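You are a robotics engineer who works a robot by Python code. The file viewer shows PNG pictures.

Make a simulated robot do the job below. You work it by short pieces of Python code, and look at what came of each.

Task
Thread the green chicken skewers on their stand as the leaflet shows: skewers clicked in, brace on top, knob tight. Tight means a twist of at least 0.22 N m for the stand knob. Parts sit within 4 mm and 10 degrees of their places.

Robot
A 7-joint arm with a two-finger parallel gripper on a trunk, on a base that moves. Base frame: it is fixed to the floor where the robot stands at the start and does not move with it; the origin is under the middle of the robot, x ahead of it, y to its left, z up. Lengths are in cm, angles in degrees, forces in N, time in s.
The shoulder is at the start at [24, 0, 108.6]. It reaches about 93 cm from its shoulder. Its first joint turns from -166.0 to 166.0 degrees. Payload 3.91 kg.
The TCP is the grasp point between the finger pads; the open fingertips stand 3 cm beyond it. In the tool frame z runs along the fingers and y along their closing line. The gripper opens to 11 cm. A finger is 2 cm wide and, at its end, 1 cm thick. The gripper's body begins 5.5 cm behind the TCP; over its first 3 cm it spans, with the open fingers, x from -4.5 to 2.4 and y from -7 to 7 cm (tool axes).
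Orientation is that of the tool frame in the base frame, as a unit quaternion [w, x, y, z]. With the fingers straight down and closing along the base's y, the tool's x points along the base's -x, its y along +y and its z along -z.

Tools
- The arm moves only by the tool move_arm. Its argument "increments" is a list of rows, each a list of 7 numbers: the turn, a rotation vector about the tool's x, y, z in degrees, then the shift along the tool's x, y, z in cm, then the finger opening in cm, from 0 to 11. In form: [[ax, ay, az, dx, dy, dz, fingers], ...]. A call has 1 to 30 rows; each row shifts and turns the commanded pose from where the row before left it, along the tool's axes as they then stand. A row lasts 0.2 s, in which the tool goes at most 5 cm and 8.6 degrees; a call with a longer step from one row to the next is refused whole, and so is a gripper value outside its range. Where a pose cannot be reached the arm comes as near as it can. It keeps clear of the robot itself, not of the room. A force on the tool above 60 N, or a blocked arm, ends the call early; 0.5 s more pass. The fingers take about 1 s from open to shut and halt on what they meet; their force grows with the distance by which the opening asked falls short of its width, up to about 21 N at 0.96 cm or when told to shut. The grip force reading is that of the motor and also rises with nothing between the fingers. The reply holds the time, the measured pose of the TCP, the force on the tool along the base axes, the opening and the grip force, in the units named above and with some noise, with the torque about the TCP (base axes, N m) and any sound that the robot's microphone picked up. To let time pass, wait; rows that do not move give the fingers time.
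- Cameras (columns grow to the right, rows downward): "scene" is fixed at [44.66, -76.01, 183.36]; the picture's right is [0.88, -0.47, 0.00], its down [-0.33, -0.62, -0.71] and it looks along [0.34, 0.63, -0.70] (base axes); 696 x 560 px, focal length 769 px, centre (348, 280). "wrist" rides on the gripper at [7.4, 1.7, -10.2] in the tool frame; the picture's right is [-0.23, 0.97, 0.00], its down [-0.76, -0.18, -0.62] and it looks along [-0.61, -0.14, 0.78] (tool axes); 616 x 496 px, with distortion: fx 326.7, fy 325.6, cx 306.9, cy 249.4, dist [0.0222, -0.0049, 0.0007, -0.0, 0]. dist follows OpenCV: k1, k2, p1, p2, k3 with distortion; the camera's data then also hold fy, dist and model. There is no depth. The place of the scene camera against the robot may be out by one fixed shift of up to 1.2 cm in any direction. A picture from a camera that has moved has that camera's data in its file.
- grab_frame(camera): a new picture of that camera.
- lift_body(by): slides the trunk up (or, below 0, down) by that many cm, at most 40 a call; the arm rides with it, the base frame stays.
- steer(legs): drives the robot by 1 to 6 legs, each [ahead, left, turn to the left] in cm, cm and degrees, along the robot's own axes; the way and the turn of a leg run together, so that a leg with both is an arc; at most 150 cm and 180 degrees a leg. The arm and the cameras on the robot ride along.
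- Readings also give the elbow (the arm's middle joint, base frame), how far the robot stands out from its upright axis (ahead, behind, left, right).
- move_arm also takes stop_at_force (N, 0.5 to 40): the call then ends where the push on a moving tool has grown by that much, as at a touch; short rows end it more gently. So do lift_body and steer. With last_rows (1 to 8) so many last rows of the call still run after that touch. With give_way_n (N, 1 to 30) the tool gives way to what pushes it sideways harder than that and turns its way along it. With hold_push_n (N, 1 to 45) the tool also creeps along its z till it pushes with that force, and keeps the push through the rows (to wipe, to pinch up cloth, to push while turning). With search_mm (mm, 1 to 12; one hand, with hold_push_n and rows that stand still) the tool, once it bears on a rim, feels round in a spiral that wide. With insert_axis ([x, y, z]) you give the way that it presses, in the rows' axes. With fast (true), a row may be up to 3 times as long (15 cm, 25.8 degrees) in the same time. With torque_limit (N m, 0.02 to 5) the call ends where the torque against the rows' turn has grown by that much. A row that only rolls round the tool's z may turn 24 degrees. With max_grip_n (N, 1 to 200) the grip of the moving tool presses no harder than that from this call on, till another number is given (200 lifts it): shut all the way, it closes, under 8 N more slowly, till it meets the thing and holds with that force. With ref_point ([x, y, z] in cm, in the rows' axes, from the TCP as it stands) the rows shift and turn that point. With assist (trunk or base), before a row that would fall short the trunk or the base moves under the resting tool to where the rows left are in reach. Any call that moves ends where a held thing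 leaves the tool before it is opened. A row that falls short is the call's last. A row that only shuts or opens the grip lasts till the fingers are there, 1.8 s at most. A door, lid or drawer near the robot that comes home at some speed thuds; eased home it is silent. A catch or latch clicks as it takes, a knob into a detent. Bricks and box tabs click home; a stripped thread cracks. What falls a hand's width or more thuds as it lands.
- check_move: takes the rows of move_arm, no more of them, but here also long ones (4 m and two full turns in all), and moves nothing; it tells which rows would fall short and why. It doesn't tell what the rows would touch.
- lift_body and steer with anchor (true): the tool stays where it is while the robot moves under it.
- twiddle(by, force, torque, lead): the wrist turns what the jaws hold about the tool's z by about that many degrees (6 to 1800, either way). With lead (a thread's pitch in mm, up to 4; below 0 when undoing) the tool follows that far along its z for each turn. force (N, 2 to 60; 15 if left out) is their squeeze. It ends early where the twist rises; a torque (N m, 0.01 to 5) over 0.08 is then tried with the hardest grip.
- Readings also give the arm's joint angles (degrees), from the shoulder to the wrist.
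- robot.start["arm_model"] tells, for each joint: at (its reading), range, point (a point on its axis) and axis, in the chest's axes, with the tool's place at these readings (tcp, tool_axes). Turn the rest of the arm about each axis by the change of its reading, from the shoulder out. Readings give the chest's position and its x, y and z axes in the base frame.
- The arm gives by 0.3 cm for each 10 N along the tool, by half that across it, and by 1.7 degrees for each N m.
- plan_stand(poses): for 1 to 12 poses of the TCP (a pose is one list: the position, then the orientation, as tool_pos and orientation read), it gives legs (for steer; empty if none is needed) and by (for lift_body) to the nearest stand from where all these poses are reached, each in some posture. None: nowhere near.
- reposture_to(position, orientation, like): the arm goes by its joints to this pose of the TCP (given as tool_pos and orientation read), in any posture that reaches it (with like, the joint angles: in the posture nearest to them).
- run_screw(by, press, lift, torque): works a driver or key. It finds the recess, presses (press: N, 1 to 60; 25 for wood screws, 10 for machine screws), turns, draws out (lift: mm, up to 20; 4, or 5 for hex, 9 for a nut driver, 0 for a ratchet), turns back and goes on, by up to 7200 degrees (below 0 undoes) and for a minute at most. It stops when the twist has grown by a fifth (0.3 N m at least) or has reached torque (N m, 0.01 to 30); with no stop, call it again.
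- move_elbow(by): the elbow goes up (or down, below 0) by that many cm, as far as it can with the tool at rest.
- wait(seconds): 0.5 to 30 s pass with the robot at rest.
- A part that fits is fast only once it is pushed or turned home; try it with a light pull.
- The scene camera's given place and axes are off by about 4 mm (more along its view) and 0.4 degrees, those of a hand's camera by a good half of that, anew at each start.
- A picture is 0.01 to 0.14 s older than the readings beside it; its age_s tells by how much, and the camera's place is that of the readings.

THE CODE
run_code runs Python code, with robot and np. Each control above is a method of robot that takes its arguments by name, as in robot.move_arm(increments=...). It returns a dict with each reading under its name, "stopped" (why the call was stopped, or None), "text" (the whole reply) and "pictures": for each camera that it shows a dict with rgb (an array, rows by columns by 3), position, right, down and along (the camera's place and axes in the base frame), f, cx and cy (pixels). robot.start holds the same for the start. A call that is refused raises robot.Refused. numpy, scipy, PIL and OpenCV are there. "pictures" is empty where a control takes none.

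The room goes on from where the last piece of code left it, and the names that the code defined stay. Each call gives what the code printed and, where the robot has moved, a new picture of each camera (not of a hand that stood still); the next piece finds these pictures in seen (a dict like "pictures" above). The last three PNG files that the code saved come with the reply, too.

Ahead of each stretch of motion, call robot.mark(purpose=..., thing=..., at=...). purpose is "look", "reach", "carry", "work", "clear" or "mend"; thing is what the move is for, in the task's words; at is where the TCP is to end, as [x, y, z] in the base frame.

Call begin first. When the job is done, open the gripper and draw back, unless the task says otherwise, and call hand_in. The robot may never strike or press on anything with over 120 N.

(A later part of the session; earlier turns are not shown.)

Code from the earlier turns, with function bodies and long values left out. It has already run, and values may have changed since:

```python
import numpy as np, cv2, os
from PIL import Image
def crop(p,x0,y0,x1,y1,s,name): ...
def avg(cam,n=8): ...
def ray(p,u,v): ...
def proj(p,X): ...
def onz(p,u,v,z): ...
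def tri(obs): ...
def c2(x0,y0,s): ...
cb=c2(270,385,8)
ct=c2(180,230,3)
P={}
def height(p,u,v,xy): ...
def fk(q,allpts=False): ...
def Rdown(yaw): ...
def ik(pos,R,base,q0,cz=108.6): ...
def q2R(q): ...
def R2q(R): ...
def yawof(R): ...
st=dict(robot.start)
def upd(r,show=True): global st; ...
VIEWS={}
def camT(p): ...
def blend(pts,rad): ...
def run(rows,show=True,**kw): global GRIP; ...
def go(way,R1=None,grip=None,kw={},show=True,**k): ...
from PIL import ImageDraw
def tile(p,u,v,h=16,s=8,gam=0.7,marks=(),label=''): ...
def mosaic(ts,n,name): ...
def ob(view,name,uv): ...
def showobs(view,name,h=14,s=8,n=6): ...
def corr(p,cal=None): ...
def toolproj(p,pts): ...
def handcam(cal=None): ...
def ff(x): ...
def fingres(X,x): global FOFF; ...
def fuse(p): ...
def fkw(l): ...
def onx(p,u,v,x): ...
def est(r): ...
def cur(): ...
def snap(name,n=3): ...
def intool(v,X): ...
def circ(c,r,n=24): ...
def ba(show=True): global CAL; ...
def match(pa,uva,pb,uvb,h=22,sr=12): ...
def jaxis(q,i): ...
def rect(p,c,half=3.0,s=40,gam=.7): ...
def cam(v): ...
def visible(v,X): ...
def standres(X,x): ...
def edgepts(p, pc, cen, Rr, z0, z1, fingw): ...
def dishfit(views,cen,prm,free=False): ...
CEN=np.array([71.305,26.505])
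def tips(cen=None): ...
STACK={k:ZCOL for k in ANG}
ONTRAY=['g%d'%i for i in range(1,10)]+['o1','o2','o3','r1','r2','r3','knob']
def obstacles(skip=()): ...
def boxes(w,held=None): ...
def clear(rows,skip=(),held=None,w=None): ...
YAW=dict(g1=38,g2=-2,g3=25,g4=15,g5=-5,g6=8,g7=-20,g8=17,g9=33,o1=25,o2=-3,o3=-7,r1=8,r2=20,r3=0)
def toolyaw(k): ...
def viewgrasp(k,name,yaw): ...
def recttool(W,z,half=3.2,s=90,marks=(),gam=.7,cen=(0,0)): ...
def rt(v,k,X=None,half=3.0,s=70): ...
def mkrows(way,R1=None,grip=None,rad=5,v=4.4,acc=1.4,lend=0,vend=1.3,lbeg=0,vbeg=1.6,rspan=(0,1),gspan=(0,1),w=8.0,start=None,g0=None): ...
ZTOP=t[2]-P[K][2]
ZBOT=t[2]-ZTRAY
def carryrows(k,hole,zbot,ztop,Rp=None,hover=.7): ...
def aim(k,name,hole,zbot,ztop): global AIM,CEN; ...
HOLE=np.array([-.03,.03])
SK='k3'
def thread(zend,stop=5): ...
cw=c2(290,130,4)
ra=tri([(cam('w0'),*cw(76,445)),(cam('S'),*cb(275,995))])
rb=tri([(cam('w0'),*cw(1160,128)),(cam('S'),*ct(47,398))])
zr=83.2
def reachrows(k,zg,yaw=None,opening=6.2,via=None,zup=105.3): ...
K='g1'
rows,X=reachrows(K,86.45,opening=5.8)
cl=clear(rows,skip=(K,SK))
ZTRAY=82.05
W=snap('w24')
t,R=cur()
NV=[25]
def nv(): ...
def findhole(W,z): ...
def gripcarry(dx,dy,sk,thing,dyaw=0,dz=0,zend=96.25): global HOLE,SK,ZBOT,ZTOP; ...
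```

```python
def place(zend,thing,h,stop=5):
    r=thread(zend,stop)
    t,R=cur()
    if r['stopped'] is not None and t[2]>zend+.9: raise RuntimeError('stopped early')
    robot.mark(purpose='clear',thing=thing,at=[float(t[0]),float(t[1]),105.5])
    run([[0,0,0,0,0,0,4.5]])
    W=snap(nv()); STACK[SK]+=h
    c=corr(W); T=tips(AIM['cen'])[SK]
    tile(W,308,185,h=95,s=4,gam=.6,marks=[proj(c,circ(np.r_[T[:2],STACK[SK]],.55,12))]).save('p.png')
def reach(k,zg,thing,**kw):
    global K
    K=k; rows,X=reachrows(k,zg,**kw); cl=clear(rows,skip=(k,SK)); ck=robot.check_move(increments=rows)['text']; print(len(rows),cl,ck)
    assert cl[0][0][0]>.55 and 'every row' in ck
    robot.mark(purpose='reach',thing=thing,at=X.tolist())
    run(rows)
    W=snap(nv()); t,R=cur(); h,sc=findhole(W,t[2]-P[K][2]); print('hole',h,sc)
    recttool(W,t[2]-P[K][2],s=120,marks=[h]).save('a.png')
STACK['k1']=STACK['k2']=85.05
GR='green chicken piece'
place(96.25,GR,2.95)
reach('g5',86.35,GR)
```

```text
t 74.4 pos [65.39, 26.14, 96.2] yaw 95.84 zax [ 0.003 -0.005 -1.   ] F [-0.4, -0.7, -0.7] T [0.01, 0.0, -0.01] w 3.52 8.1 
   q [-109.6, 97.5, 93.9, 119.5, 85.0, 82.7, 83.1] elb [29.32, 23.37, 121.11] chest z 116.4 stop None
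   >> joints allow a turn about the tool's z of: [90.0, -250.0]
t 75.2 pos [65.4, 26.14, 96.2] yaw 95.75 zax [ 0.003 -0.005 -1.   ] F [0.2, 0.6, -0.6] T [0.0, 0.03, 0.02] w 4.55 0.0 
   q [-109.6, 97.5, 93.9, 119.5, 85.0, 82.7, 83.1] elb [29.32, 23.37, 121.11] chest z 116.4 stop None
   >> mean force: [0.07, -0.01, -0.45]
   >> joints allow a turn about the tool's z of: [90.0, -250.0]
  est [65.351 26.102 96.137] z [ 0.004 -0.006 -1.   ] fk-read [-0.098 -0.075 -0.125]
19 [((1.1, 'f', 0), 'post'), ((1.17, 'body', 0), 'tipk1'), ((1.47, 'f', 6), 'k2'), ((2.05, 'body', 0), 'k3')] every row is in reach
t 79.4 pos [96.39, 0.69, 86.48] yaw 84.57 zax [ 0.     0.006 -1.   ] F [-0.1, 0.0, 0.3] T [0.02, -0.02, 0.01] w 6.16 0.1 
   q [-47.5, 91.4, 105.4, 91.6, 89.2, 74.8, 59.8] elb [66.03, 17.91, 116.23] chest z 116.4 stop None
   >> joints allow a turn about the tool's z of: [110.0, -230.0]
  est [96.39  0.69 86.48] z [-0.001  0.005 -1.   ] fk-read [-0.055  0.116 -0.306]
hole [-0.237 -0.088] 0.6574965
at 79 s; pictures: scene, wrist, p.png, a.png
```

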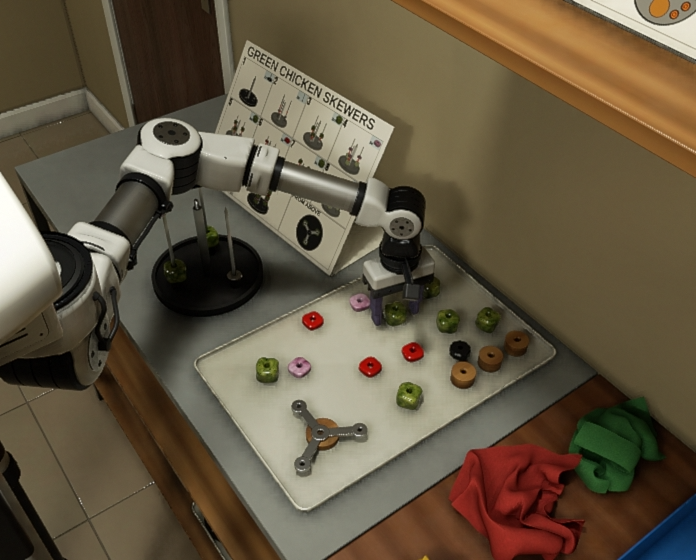

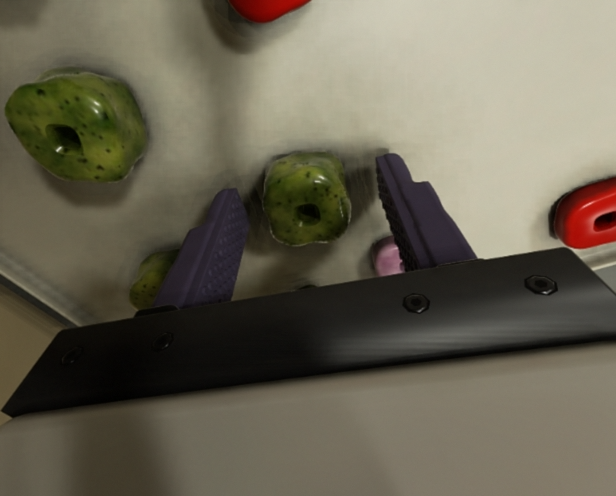

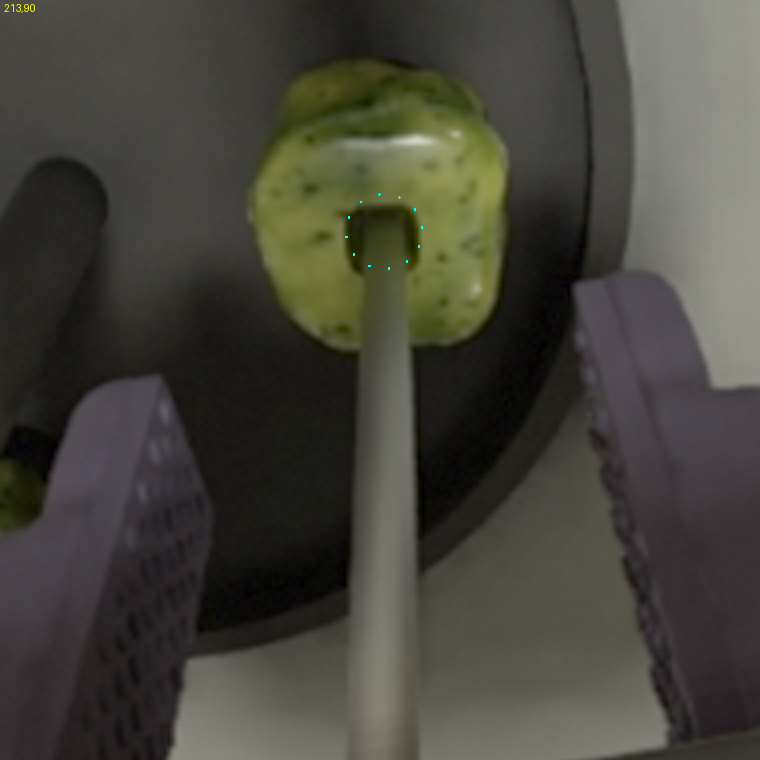

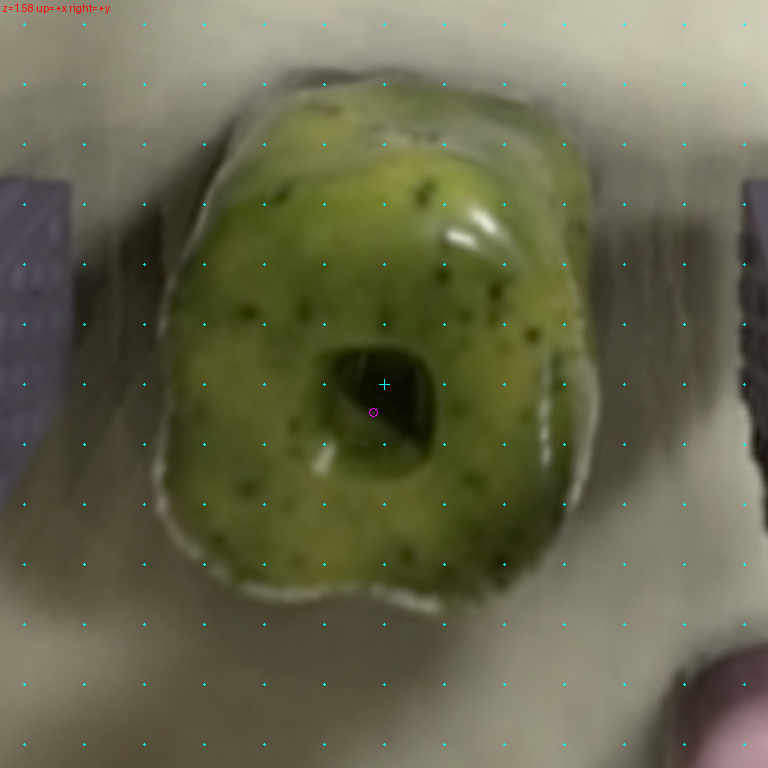

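```python
gripcarry(-.22,-.09,'k2',GR)
```

```text
t 81.4 pos [96.6, 0.98, 86.46] yaw 84.57 zax [-0.001  0.007 -1.   ] F [-0.1, -0.3, 0.1] T [0.0, -0.01, -0.01] w 3.53 8.4 
   q [-47.4, 91.4, 105.3, 91.3, 89.1, 74.8, 60.1] elb [66.03, 17.91, 116.23] chest z 116.4 stop None
   >> joints allow a turn about the tool's z of: [110.0, -230.0]
  est [96.6   0.98 86.46] z [-0.001  0.006 -1.   ] fk-read [-0.107 -0.142 -0.205]
hole [-0.112  0.012] 0.52012646 ztop 1.5642595322599675 zbot 4.409999999999997
13 [((2.35, 'held', 0), 'o2'), ((2.73, 'f', 12), 'tipk2'), ((3.34, 'held', 12), 'post'), ((3.43, 'f', 0), 'g6')] every row is in reach
t 84.5 pos [74.72, 21.48, 105.78] yaw 95.59 zax [-0.004  0.001 -1.   ] F [-0.2, 0.6, 0.7] T [0.0, -0.03, 0.0] w 3.53 8.0 
   q [-94.7, 106.2, 85.6, 112.9, 73.3, 87.9, 74.2] elb [38.71, 24.43, 126.96] chest z 116.4 stop None
   >> joints allow a turn about the tool's z of: [100.0, -60.0]
hole now [-0.137  0.012] 0.804507
  est [ 74.72  21.48 105.78] z [-0.004  0.    -1.   ] fk-read [-0.098 -0.019 -0.178]
dish [71.341 26.49 ] vs [71.305 26.505] err 0.014 n 68 tip in tool [-0.122 -0.156  4.979] hole [-0.112  0.012] world correction [ 0.165  0.026 -0.57 ]
at 84 s; pictures: scene, wrist, g.png, a.png
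```

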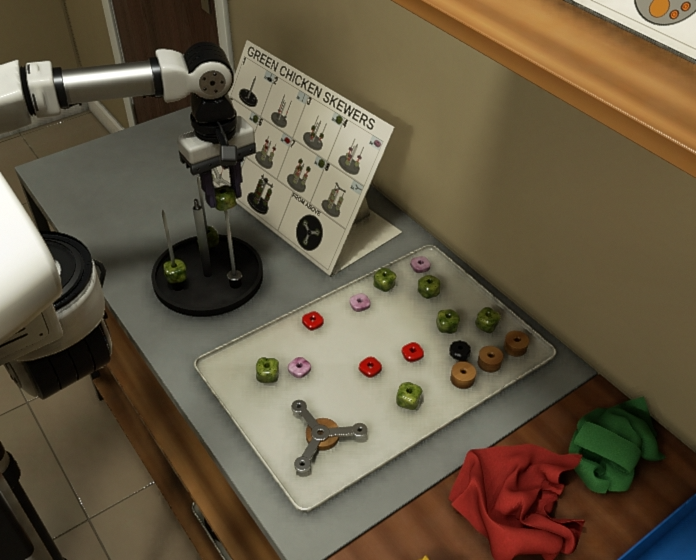

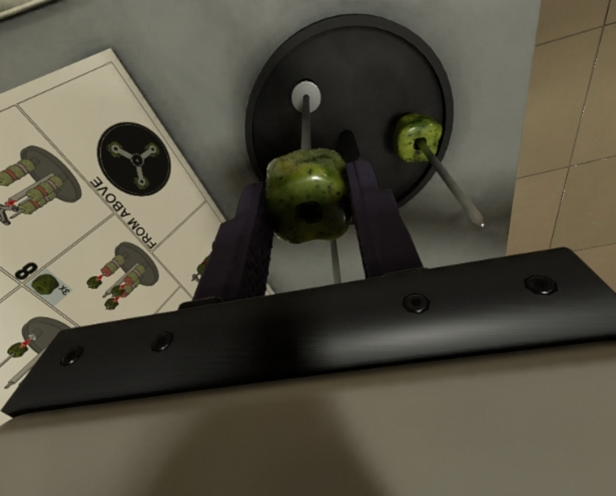

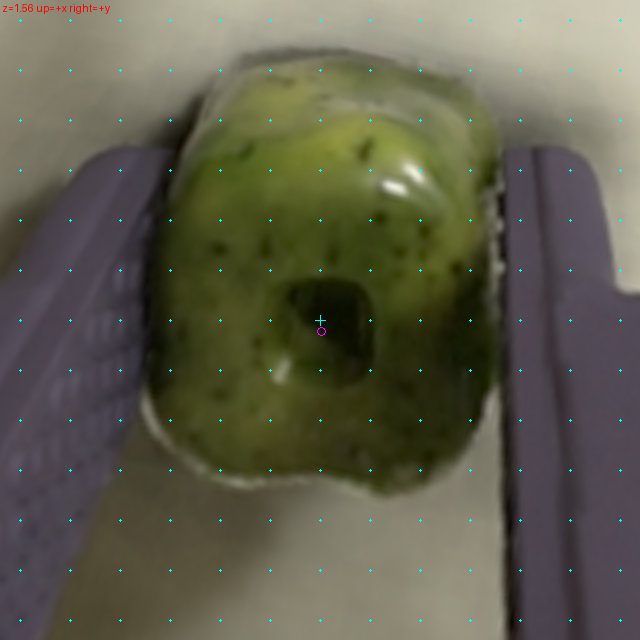

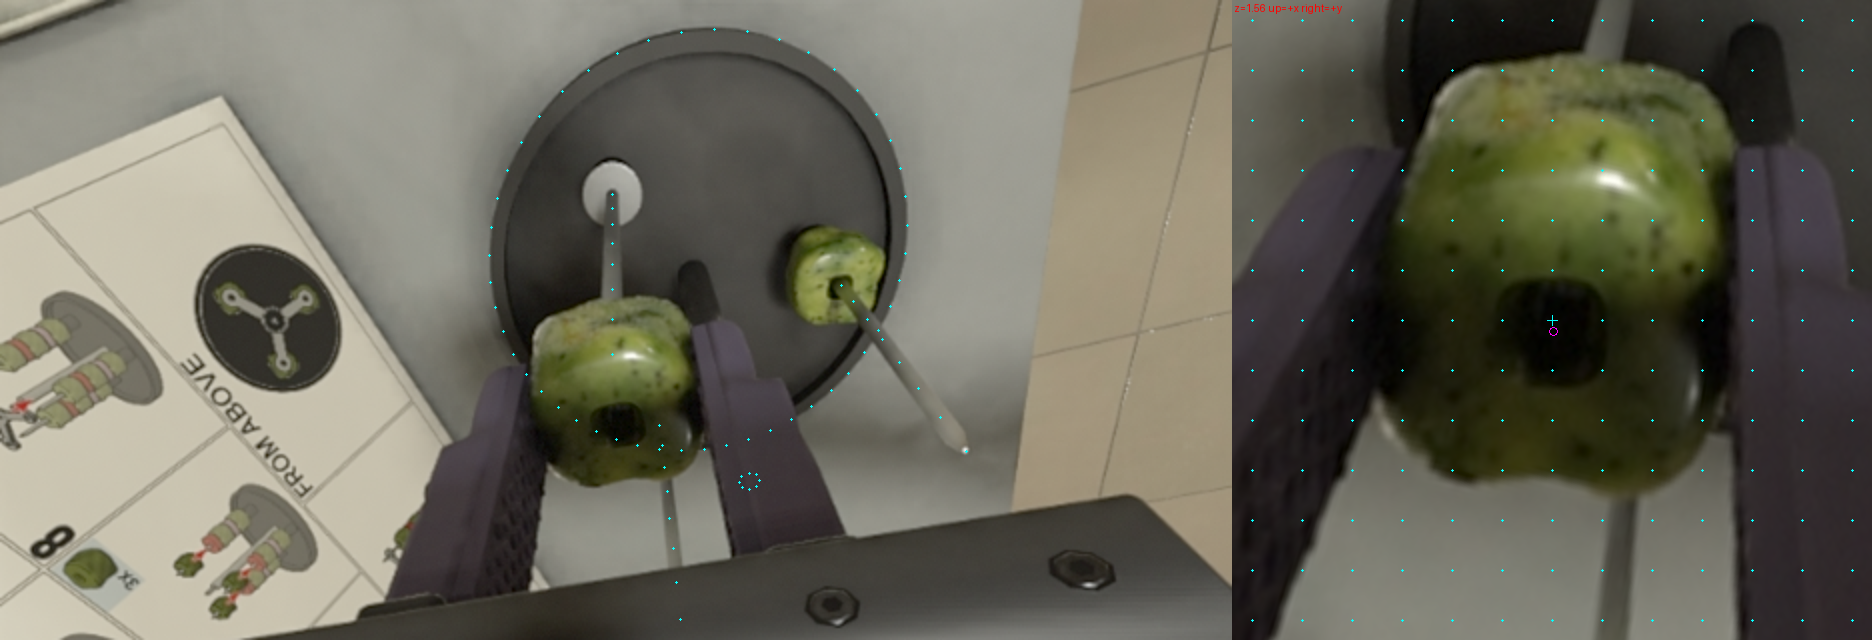

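```python
def cur():
    if 'est' not in st:
        ps,pf,R=est(st); m=np.mean(ps,0); pf=pf+[0,0,.12]; st['fkd']=pf-m
        st['est']=((m*2+pf)/3,R)
    return st['est']
place(96.25,GR,2.95)
ON='onion slice'
reach('o2',85.6,ON,opening=5.6)
```

```text
t 88.9 pos [74.72, 21.59, 96.35] yaw 95.59 zax [-0.004  0.001 -1.   ] F [0.1, 0.1, -1.0] T [0.02, -0.01, 0.0] w 3.53 8.4 
   q [-93.3, 99.8, 95.8, 114.9, 83.4, 80.8, 72.1] elb [39.34, 25.43, 122.19] chest z 116.4 stop None
   >> joints allow a turn about the tool's z of: [100.0, -230.0]
t 89.7 pos [74.72, 21.58, 96.35] yaw 96.16 zax [-0.003 -0.    -1.   ] F [1.1, -0.2, -0.1] T [0.03, -0.03, 0.01] w 4.56 0.1 
   q [-93.3, 99.9, 95.9, 114.9, 83.4, 80.8, 71.6] elb [39.44, 25.59, 122.23] chest z 116.4 stop None
   >> mean force: [0.16, -0.08, -0.35]
   >> joints allow a turn about the tool's z of: [100.0, -230.0]
  est [74.719 21.559 96.299] z [-0.004  0.    -1.   ] fk-read [-0.003 -0.062 -0.154]
16 [((0.3, 'f', 15), 'g4'), ((1.31, 'body', 0), 'tipk2'), ((2.13, 'body', 0), 'post'), ((2.16, 'body', 0), 'k1')] every row is in reach
Traceback (most recent call last):
  File "code50", line 9, in <module>
    reach('o2',85.6,ON,opening=5.6)
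    ~~~~~^^^^^^^^^^^^^^^^^^^^^^^^^^
  File "code48", line 14, in reach
    assert cl[0][0][0]>.55 and 'every row' in ck
           ^^^^^^^^^^^^^^^^^^^^^^^^^^^^^^^^^^^^^
AssertionError
at 90 s; pictures: scene, wrist, p.png
```

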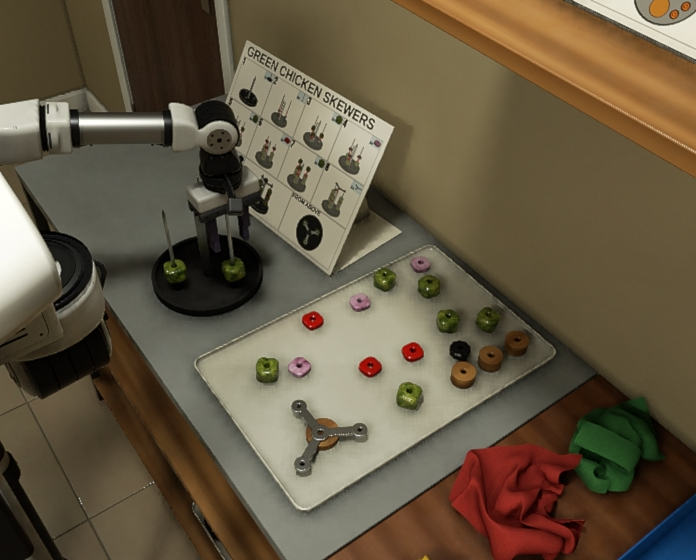

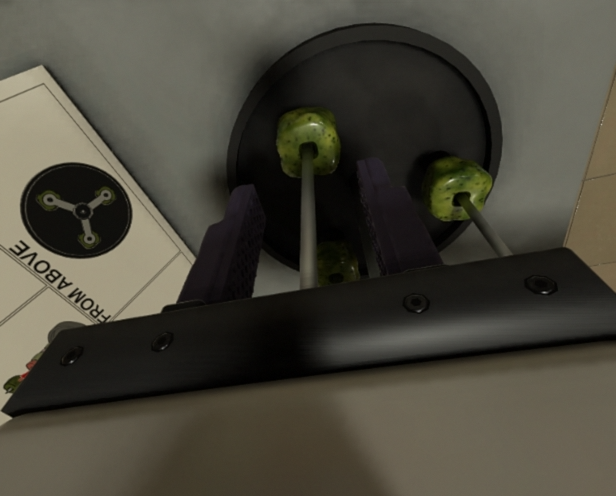

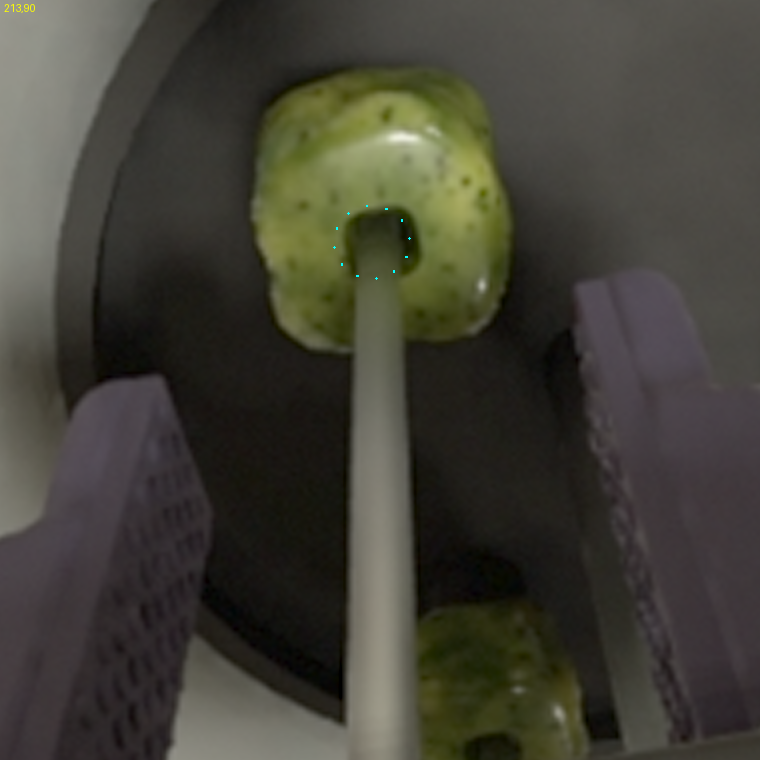

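```python
def reach(k,zg,thing,off=(0,0),**kw):
    global K
    K=k; P0=P[k].copy(); P[k]=P0+[off[0],off[1],0]
    try: rows,X=reachrows(k,zg,**kw)
    finally: P[k]=P0
    cl=clear(rows,skip=(k,SK)); ck=robot.check_move(increments=rows)['text']; print(len(rows),cl,ck)
    assert cl[0][0][0]>.55 and 'every row' in ck
    robot.mark(purpose='reach',thing=thing,at=X.tolist())
    run(rows)
    W=snap(nv()); t,R=cur(); h,sc=findhole(W,t[2]-P[K][2]); print('hole',h,sc)
    recttool(W,t[2]-P[K][2],s=120,marks=[h]).save('a.png')
reach('o2',85.6,ON,opening=5.4,off=(-.2,0))
```

```text
16 [((0.43, 'f', 15), 'g4'), ((1.31, 'body', 0), 'tipk2'), ((2.13, 'body', 0), 'post'), ((2.16, 'body', 0), 'k1')] every row is in reach
Traceback (most recent call last):
  File "code51", line 13, in <module>
    reach('o2',85.6,ON,opening=5.4,off=(-.2,0))
    ~~~~~^^^^^^^^^^^^^^^^^^^^^^^^^^^^^^^^^^^^^^
  File "code51", line 8, in reach
    assert cl[0][0][0]>.55 and 'every row' in ck
           ^^^^^^^^^^^^^^^^^^^^^^^^^^^^^^^^^^^^^
AssertionError
at 90 s; pictures: scene, wrist
```

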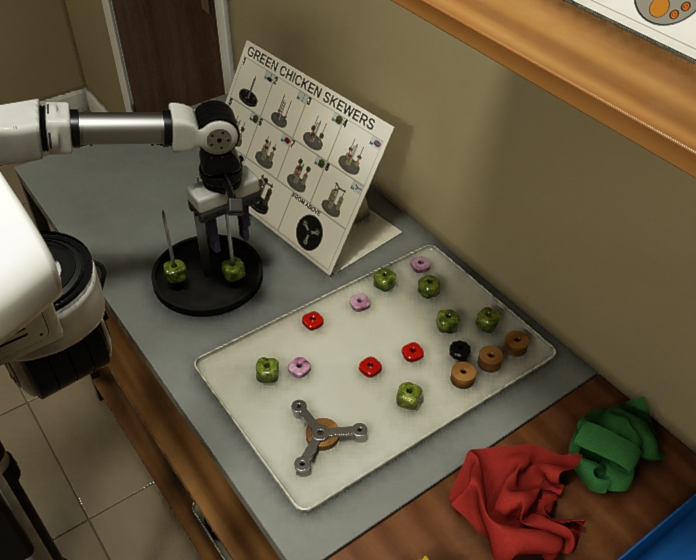

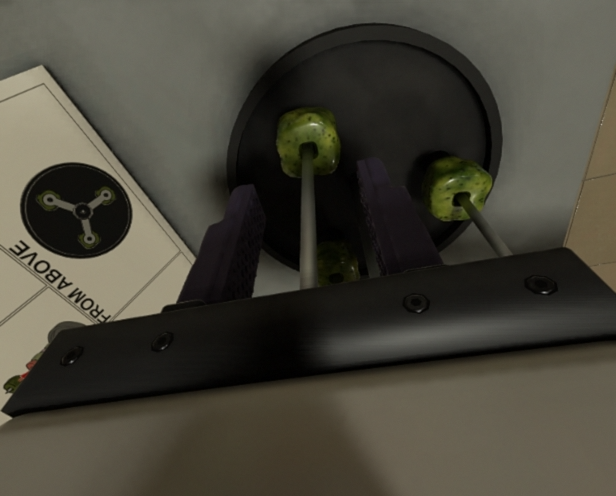

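```python
Wl=VIEWS['w%d'%NV[0]]; hc=handcam(); w=Wl['grip']
s=100; ys=np.arange(1.5,5.5,1/s); zs=np.arange(3.6,-5,-1/s); Y,Z=np.meshgrid(ys,zs)
uv=proj(hc,np.c_[np.full(Y.size,1.0),Y.ravel(),Z.ravel()]).reshape(*Y.shape,2).astype(np.float32)-.5
t=cv2.remap(VIEWS['w23']['rgbf'].astype(np.float32),uv[...,0],uv[...,1],cv2.INTER_CUBIC)
I=Image.fromarray((255*np.clip(t/255,0,1)**.55).astype(np.uint8)); d=ImageDraw.Draw(I)
for z in range(-4,4):
    for y in np.arange(0,2.6,.5):
        x=(4.54/2+y-1.5)*s; yy=(3.6-z)*s; d.ellipse([x-1,yy-1,x+1,yy+1],fill=(0,255,255))
    d.text((2,(3.6-z)*s),str(z),fill=(255,0,0))
I.save('a.png')
```

```text
at 90 s; pictures: a.png
```

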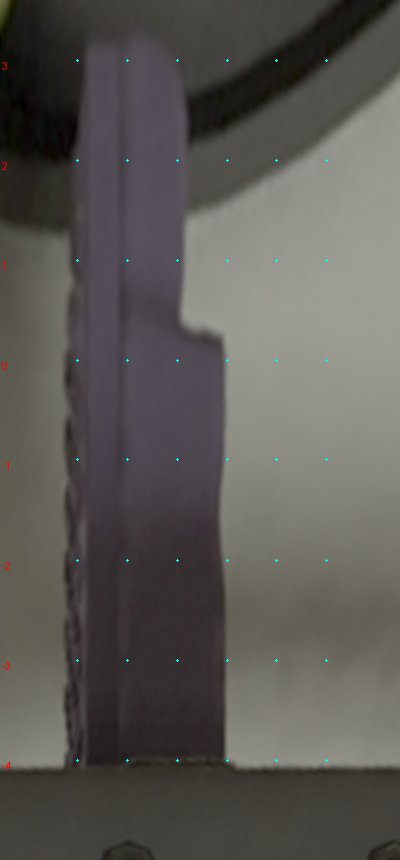

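```python
def boxes(w,held=None):
    Bx=[('body',[-4.5,-7,-8.5],[2.4,7,-5.5]),('up',[-6.5,-7,-14],[4.5,7,-8.5]),('wr',[-6,-6,-26],[6,6,-14]),('cam',[5,-1.5,-15],[12,5,-8.5])]
    for s in (1,-1):
        a=sorted([s*w/2,s*(w/2+1.1)]); Bx.append(('f',[-1.05,a[0],.35],[1.05,a[1],3.1]))
        a=sorted([s*w/2,s*(w/2+1.55)]); Bx.append(('f',[-1.3,a[0],-5.5],[1.3,a[1],.35]))
    if held: Bx.append(('held',[-held[0],-held[0],held[1]],[held[0],held[0],held[2]]))
    return Bx
reach('o2',85.65,ON,opening=5.6)
```

```text
16 [((0.66, 'f', 15), 'g4'), ((1.31, 'body', 0), 'tipk2'), ((2.13, 'body', 0), 'post'), ((2.16, 'body', 0), 'k1')] every row is in reach
t 93.4 pos [92.73, 6.83, 85.57] yaw 86.92 zax [ 0.001 -0.002 -1.   ] F [0.3, -0.5, -0.6] T [-0.03, 0.0, -0.01] w 5.65 0.0 
   q [-57.0, 91.2, 106.2, 95.9, 90.3, 73.6, 62.6] elb [61.03, 21.61, 116.18] chest z 116.4 stop None
   >> joints allow a turn about the tool's z of: [110.0, -230.0]
  est [92.721  6.83  85.564] z [ 0.001 -0.003 -1.   ] fk-read [-0.027 -0.001 -0.018]
hole [-0.162  0.037] 0.68837273
at 93 s; pictures: scene, wrist, a.png
```

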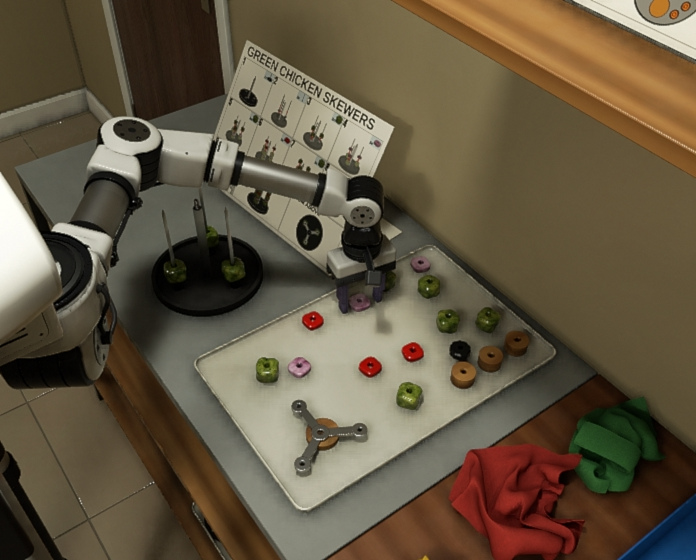

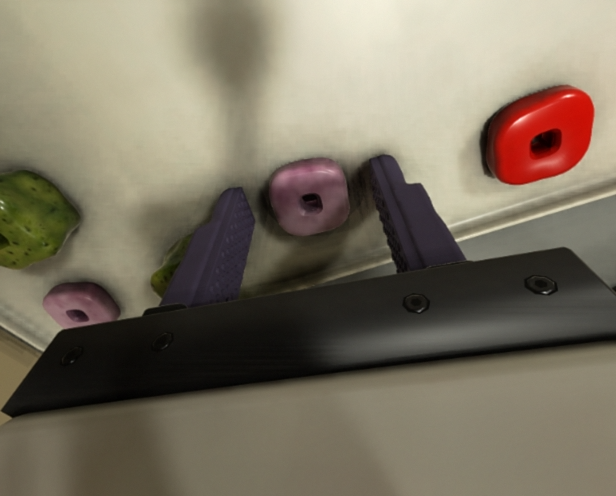

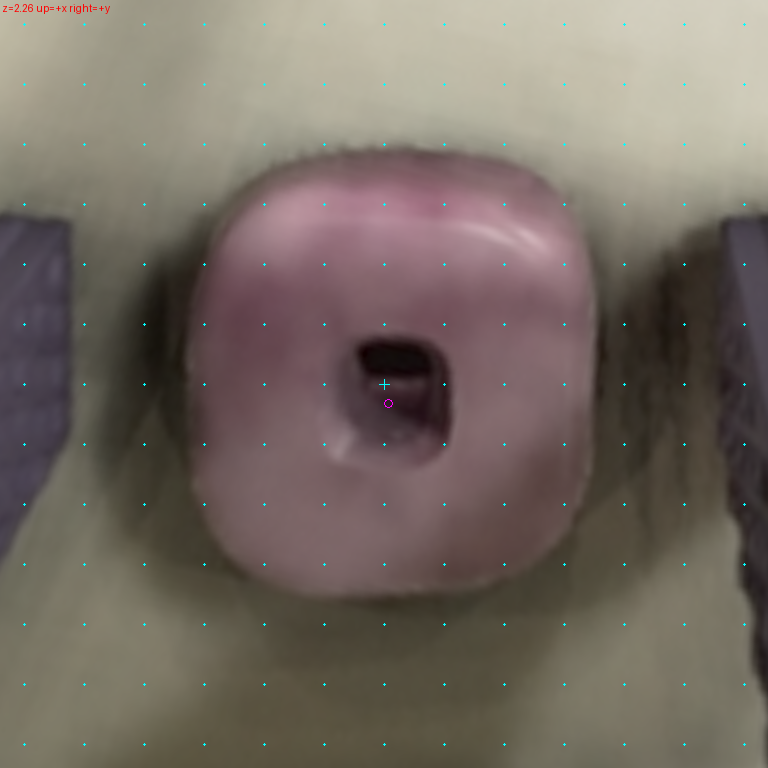

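```python
ZTRAY=82.12
gripcarry(-.15,.04,'k3',ON)
```

```text
t 95.1 pos [92.67, 7.11, 85.51] yaw 86.76 zax [ 0.003 -0.003 -1.   ] F [0.0, 0.6, -0.1] T [-0.02, -0.02, 0.02] w 3.37 7.9 
   q [-57.2, 91.2, 106.3, 95.9, 90.3, 73.5, 62.8] elb [61.28, 21.5, 116.04] chest z 116.4 stop None
   >> joints allow a turn about the tool's z of: [100.0, -230.0]
  est [92.655  7.076 85.502] z [ 0.002 -0.003 -1.   ] fk-read [-0.044 -0.101 -0.025]
hole [-0.012  0.012] 0.62301326 ztop 2.1997949578571365 zbot 3.3817347281158305
13 [((1.41, 'f', 0), 'g4'), ((1.95, 'f', 11), 'tipk3'), ((2.85, 'f', 8), 'k2'), ((3.11, 'held', 11), 'post')] every row is in reach
t 98.2 pos [73.7, 31.84, 105.05] yaw 95.43 zax [ 0.003  0.    -1.   ] F [-0.3, 0.3, 0.1] T [0.01, 0.0, 0.01] w 3.37 7.8 
   q [-95.4, 104.0, 88.5, 97.8, 75.9, 89.4, 90.3] elb [38.19, 24.94, 125.33] chest z 116.28 stop None
   >> joints allow a turn about the tool's z of: [80.0, -110.0]
hole now [ 0.038 -0.013] 0.53554165
  est [ 73.715  31.832 105.08 ] z [ 0.003 -0.    -1.   ] fk-read [ 0.044 -0.023  0.089]
dish [71.329 26.528] vs [71.305 26.505] err 0.007 n 46 tip in tool [-0.157 -0.087  4.28 ] hole [-0.012  0.012] world correction [ 0.088  0.153 -0.898]
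at 98 s; pictures: scene, wrist, g.png, a.png
```

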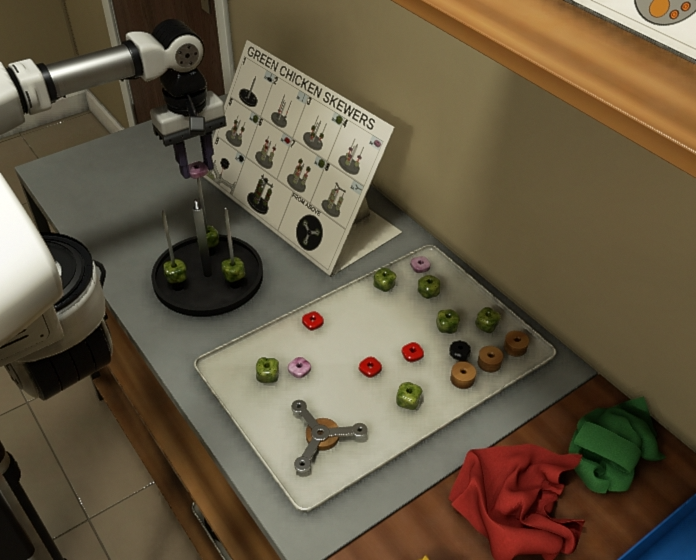

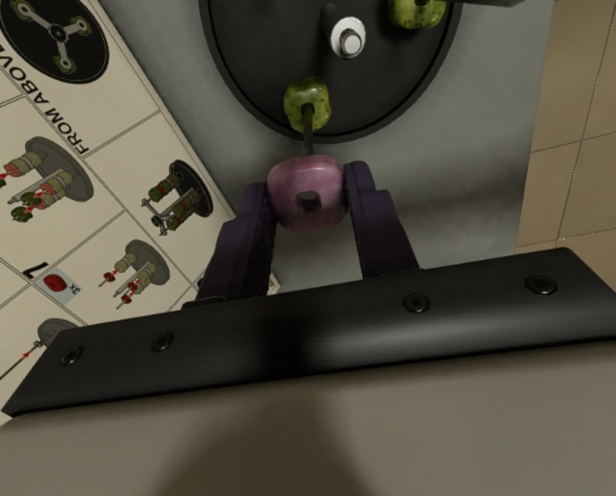

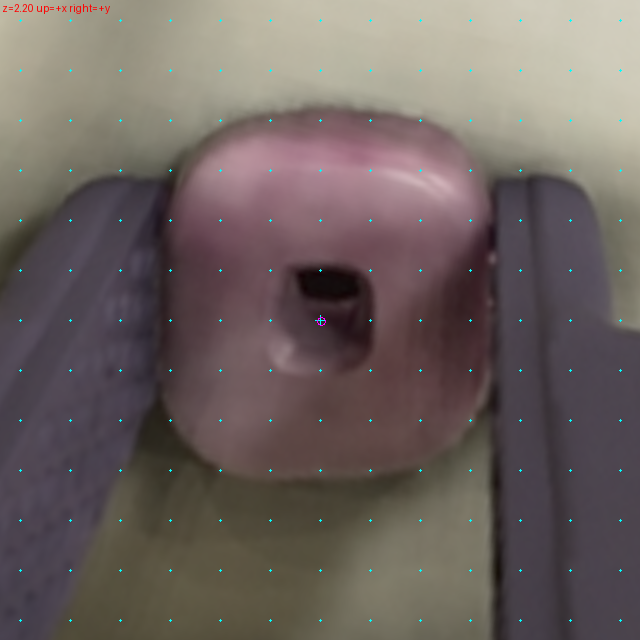

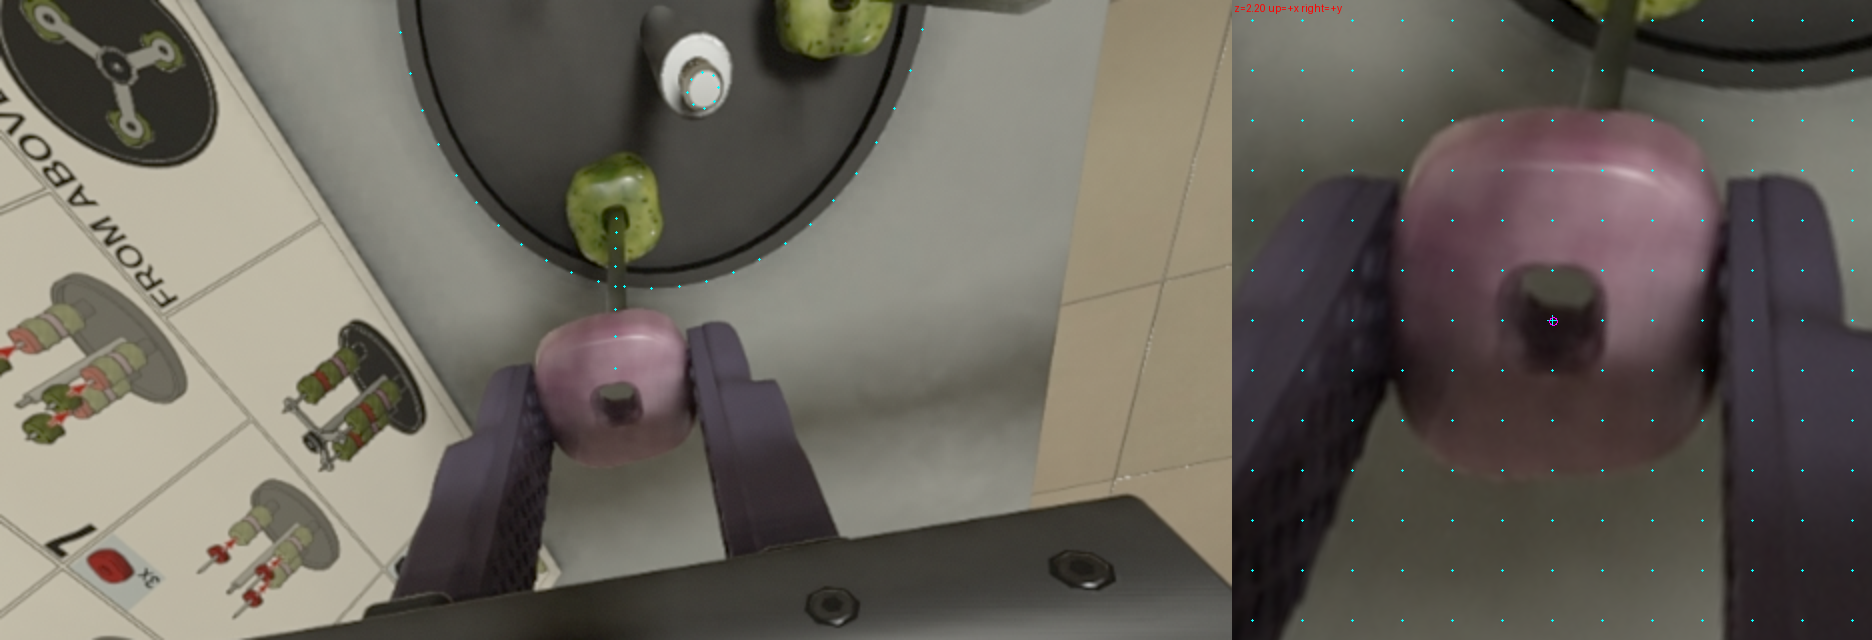

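```python
_obst=obstacles
def sq(k):
    h=1.8 if k[0]=='g' else 1.7; a=np.radians(YAW[k]); e1=np.array([np.cos(a),np.sin(a),0]); e2=np.array([-np.sin(a),np.cos(a),0])
    u=np.linspace(-h,h,9); pts=[P[k]+e1*i+e2*j for i in u for j in u if max(abs(i),abs(j))>h-1e-6]+[P[k]]
    return np.array(pts)
def obstacles(skip=()):
    return [(n,sq(n),0.) if n in YAW else (n,p,r) for n,p,r in _obst(skip)]
place(96.25,ON,1.15)
o=0.6*np.array([np.cos(np.radians(-65)),np.sin(np.radians(-65))])
reach('o1',85.65,ON,opening=5.2,off=o)
```

```text
t 102.3 pos [73.9, 32.0, 96.18] yaw 95.43 zax [ 0.002 -0.001 -1.   ] F [-2.1, 0.2, -0.8] T [0.0, 0.01, 0.03] w 3.37 7.9 
   q [-94.5, 97.7, 96.0, 99.2, 83.2, 82.9, 89.0] elb [38.86, 25.82, 120.71] chest z 116.28 stop None
   >> joints allow a turn about the tool's z of: [80.0, -260.0]
t 103.3 pos [73.91, 31.99, 96.18] yaw 95.43 zax [ 0.003  0.    -1.   ] F [-0.3, -0.7, -0.8] T [-0.02, 0.02, -0.06] w 4.5 0.2 
   q [-94.5, 97.7, 96.0, 99.2, 83.2, 82.8, 89.0] elb [38.26, 25.69, 120.91] chest z 116.28 stop None
   >> mean force: [-0.84, 0.11, -0.07]
   >> joints allow a turn about the tool's z of: [80.0, -260.0]
  est [73.938 31.953 96.176] z [ 0.002 -0.001 -1.   ] fk-read [ 0.084 -0.111 -0.011]
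18 [((0.6, 'f', 17), 'g2'), ((1.21, 'body', 0), 'tipk3'), ((2.47, 'f', 5), 'post'), ((2.65, 'f', 7), 'k2')] every row is in reach
t 107.4 pos [77.0, -1.94, 85.68] yaw 115.16 zax [-0.002  0.001 -1.   ] F [-0.2, -0.3, 0.6] T [0.03, 0.0, 0.01] w 5.15 0.1 
   q [-66.1, 98.2, 111.9, 130.8, 98.3, 68.2, 8.3] elb [55.84, 23.71, 120.08] chest z 116.28 stop None
   >> joints allow a turn about the tool's z of: [160.0, -190.0]
  est [77.03  -1.971 85.688] z [-0.001  0.001 -1.   ] fk-read [ 0.09  -0.093  0.024]
hole [-0.688  0.112] 0.91699034
at 107 s; pictures: scene, wrist, p.png, a.png
```

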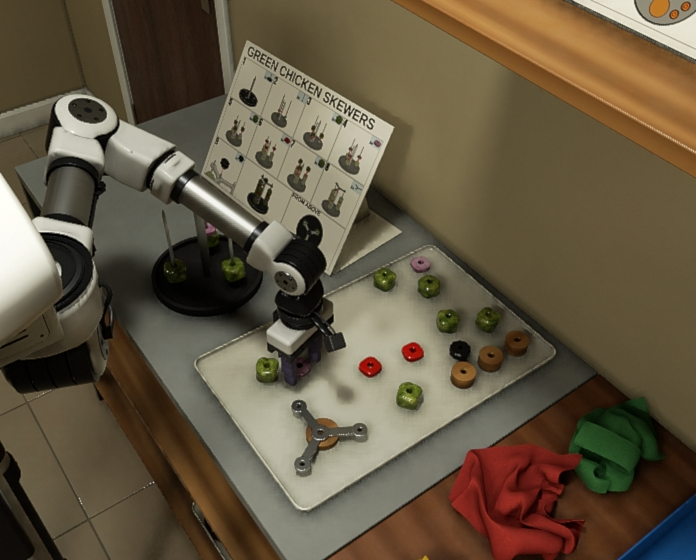

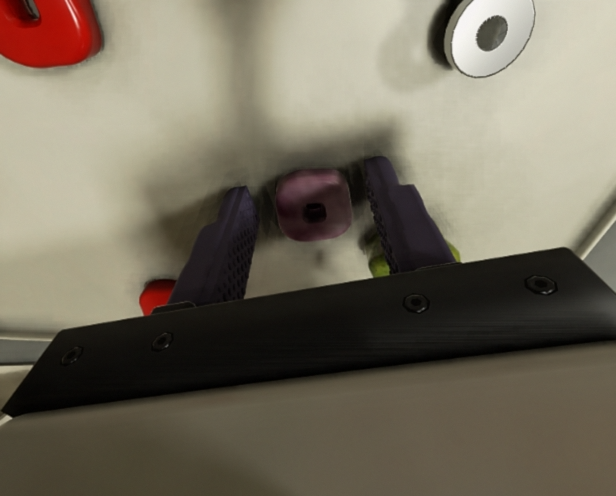

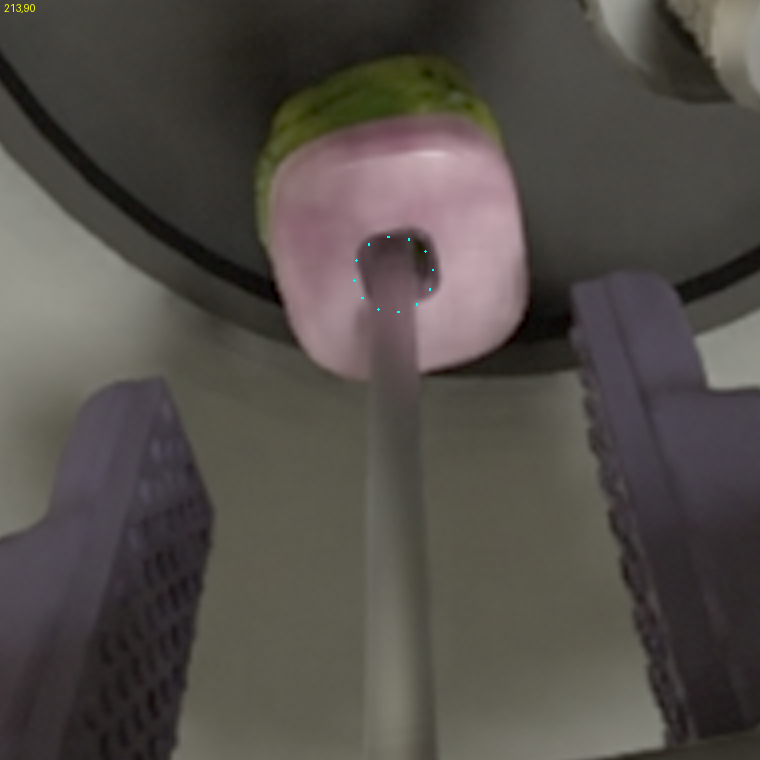

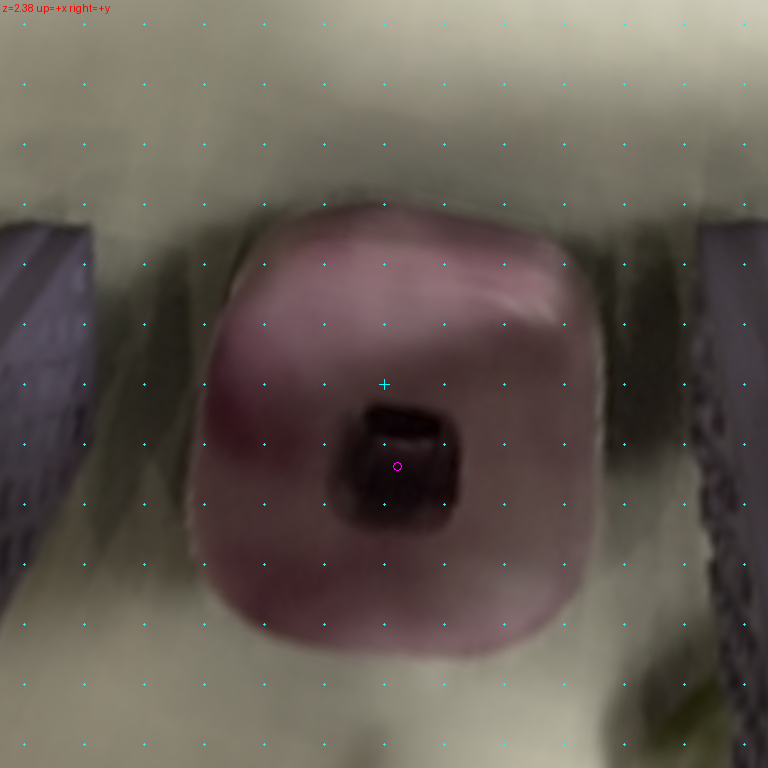

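```python
gripcarry(-.3,.1,'k1',ON,dyaw=3,dz=.08)
```

```text
t 109.1 pos [76.88, -1.7, 85.52] yaw 112.43 zax [-0.001  0.003 -1.   ] F [1.4, 0.4, -1.2] T [0.02, 0.01, 0.0] w 3.36 7.8 
   q [-66.5, 98.4, 112.3, 131.0, 98.5, 67.8, 11.4] elb [55.56, 24.18, 119.76] chest z 116.28 stop None
   >> joints allow a turn about the tool's z of: [160.0, -190.0]
  est [76.878 -1.731 85.534] z [-0.     0.002 -1.   ] fk-read [-0.005 -0.092  0.043]
hole [-0.312  0.012] 1.0099115 ztop 2.2279197950688143 zbot 3.4143109008023345
13 [((0.86, 'f', 0), 'g2'), ((2.06, 'f', 12), 'tipk1'), ((3.22, 'f', 12), 'post'), ((4.01, 'f', 9), 'k2')] every row is in reach
t 112.1 pos [65.42, 25.68, 105.02] yaw 95.59 zax [-0.001 -0.002 -1.   ] F [0.5, 0.2, 0.6] T [-0.03, -0.01, -0.02] w 3.4 8.0 
   q [-110.4, 106.0, 85.3, 118.2, 73.6, 86.5, 84.8] elb [29.81, 22.28, 126.6] chest z 116.61 stop None
   >> joints allow a turn about the tool's z of: [90.0, -50.0]
hole now [-0.287  0.012] 0.73789674
  est [ 65.441  25.645 105.039] z [-0.001 -0.002 -1.   ] fk-read [ 0.063 -0.106  0.058]
dish [71.326 26.509] vs [71.305 26.505] err 0.039 n 51 tip in tool [-0.282  0.056  4.239] hole [-0.312  0.012] world correction [-0.041 -0.036 -0.825]
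at 112 s; pictures: scene, wrist, g.png, a.png
```

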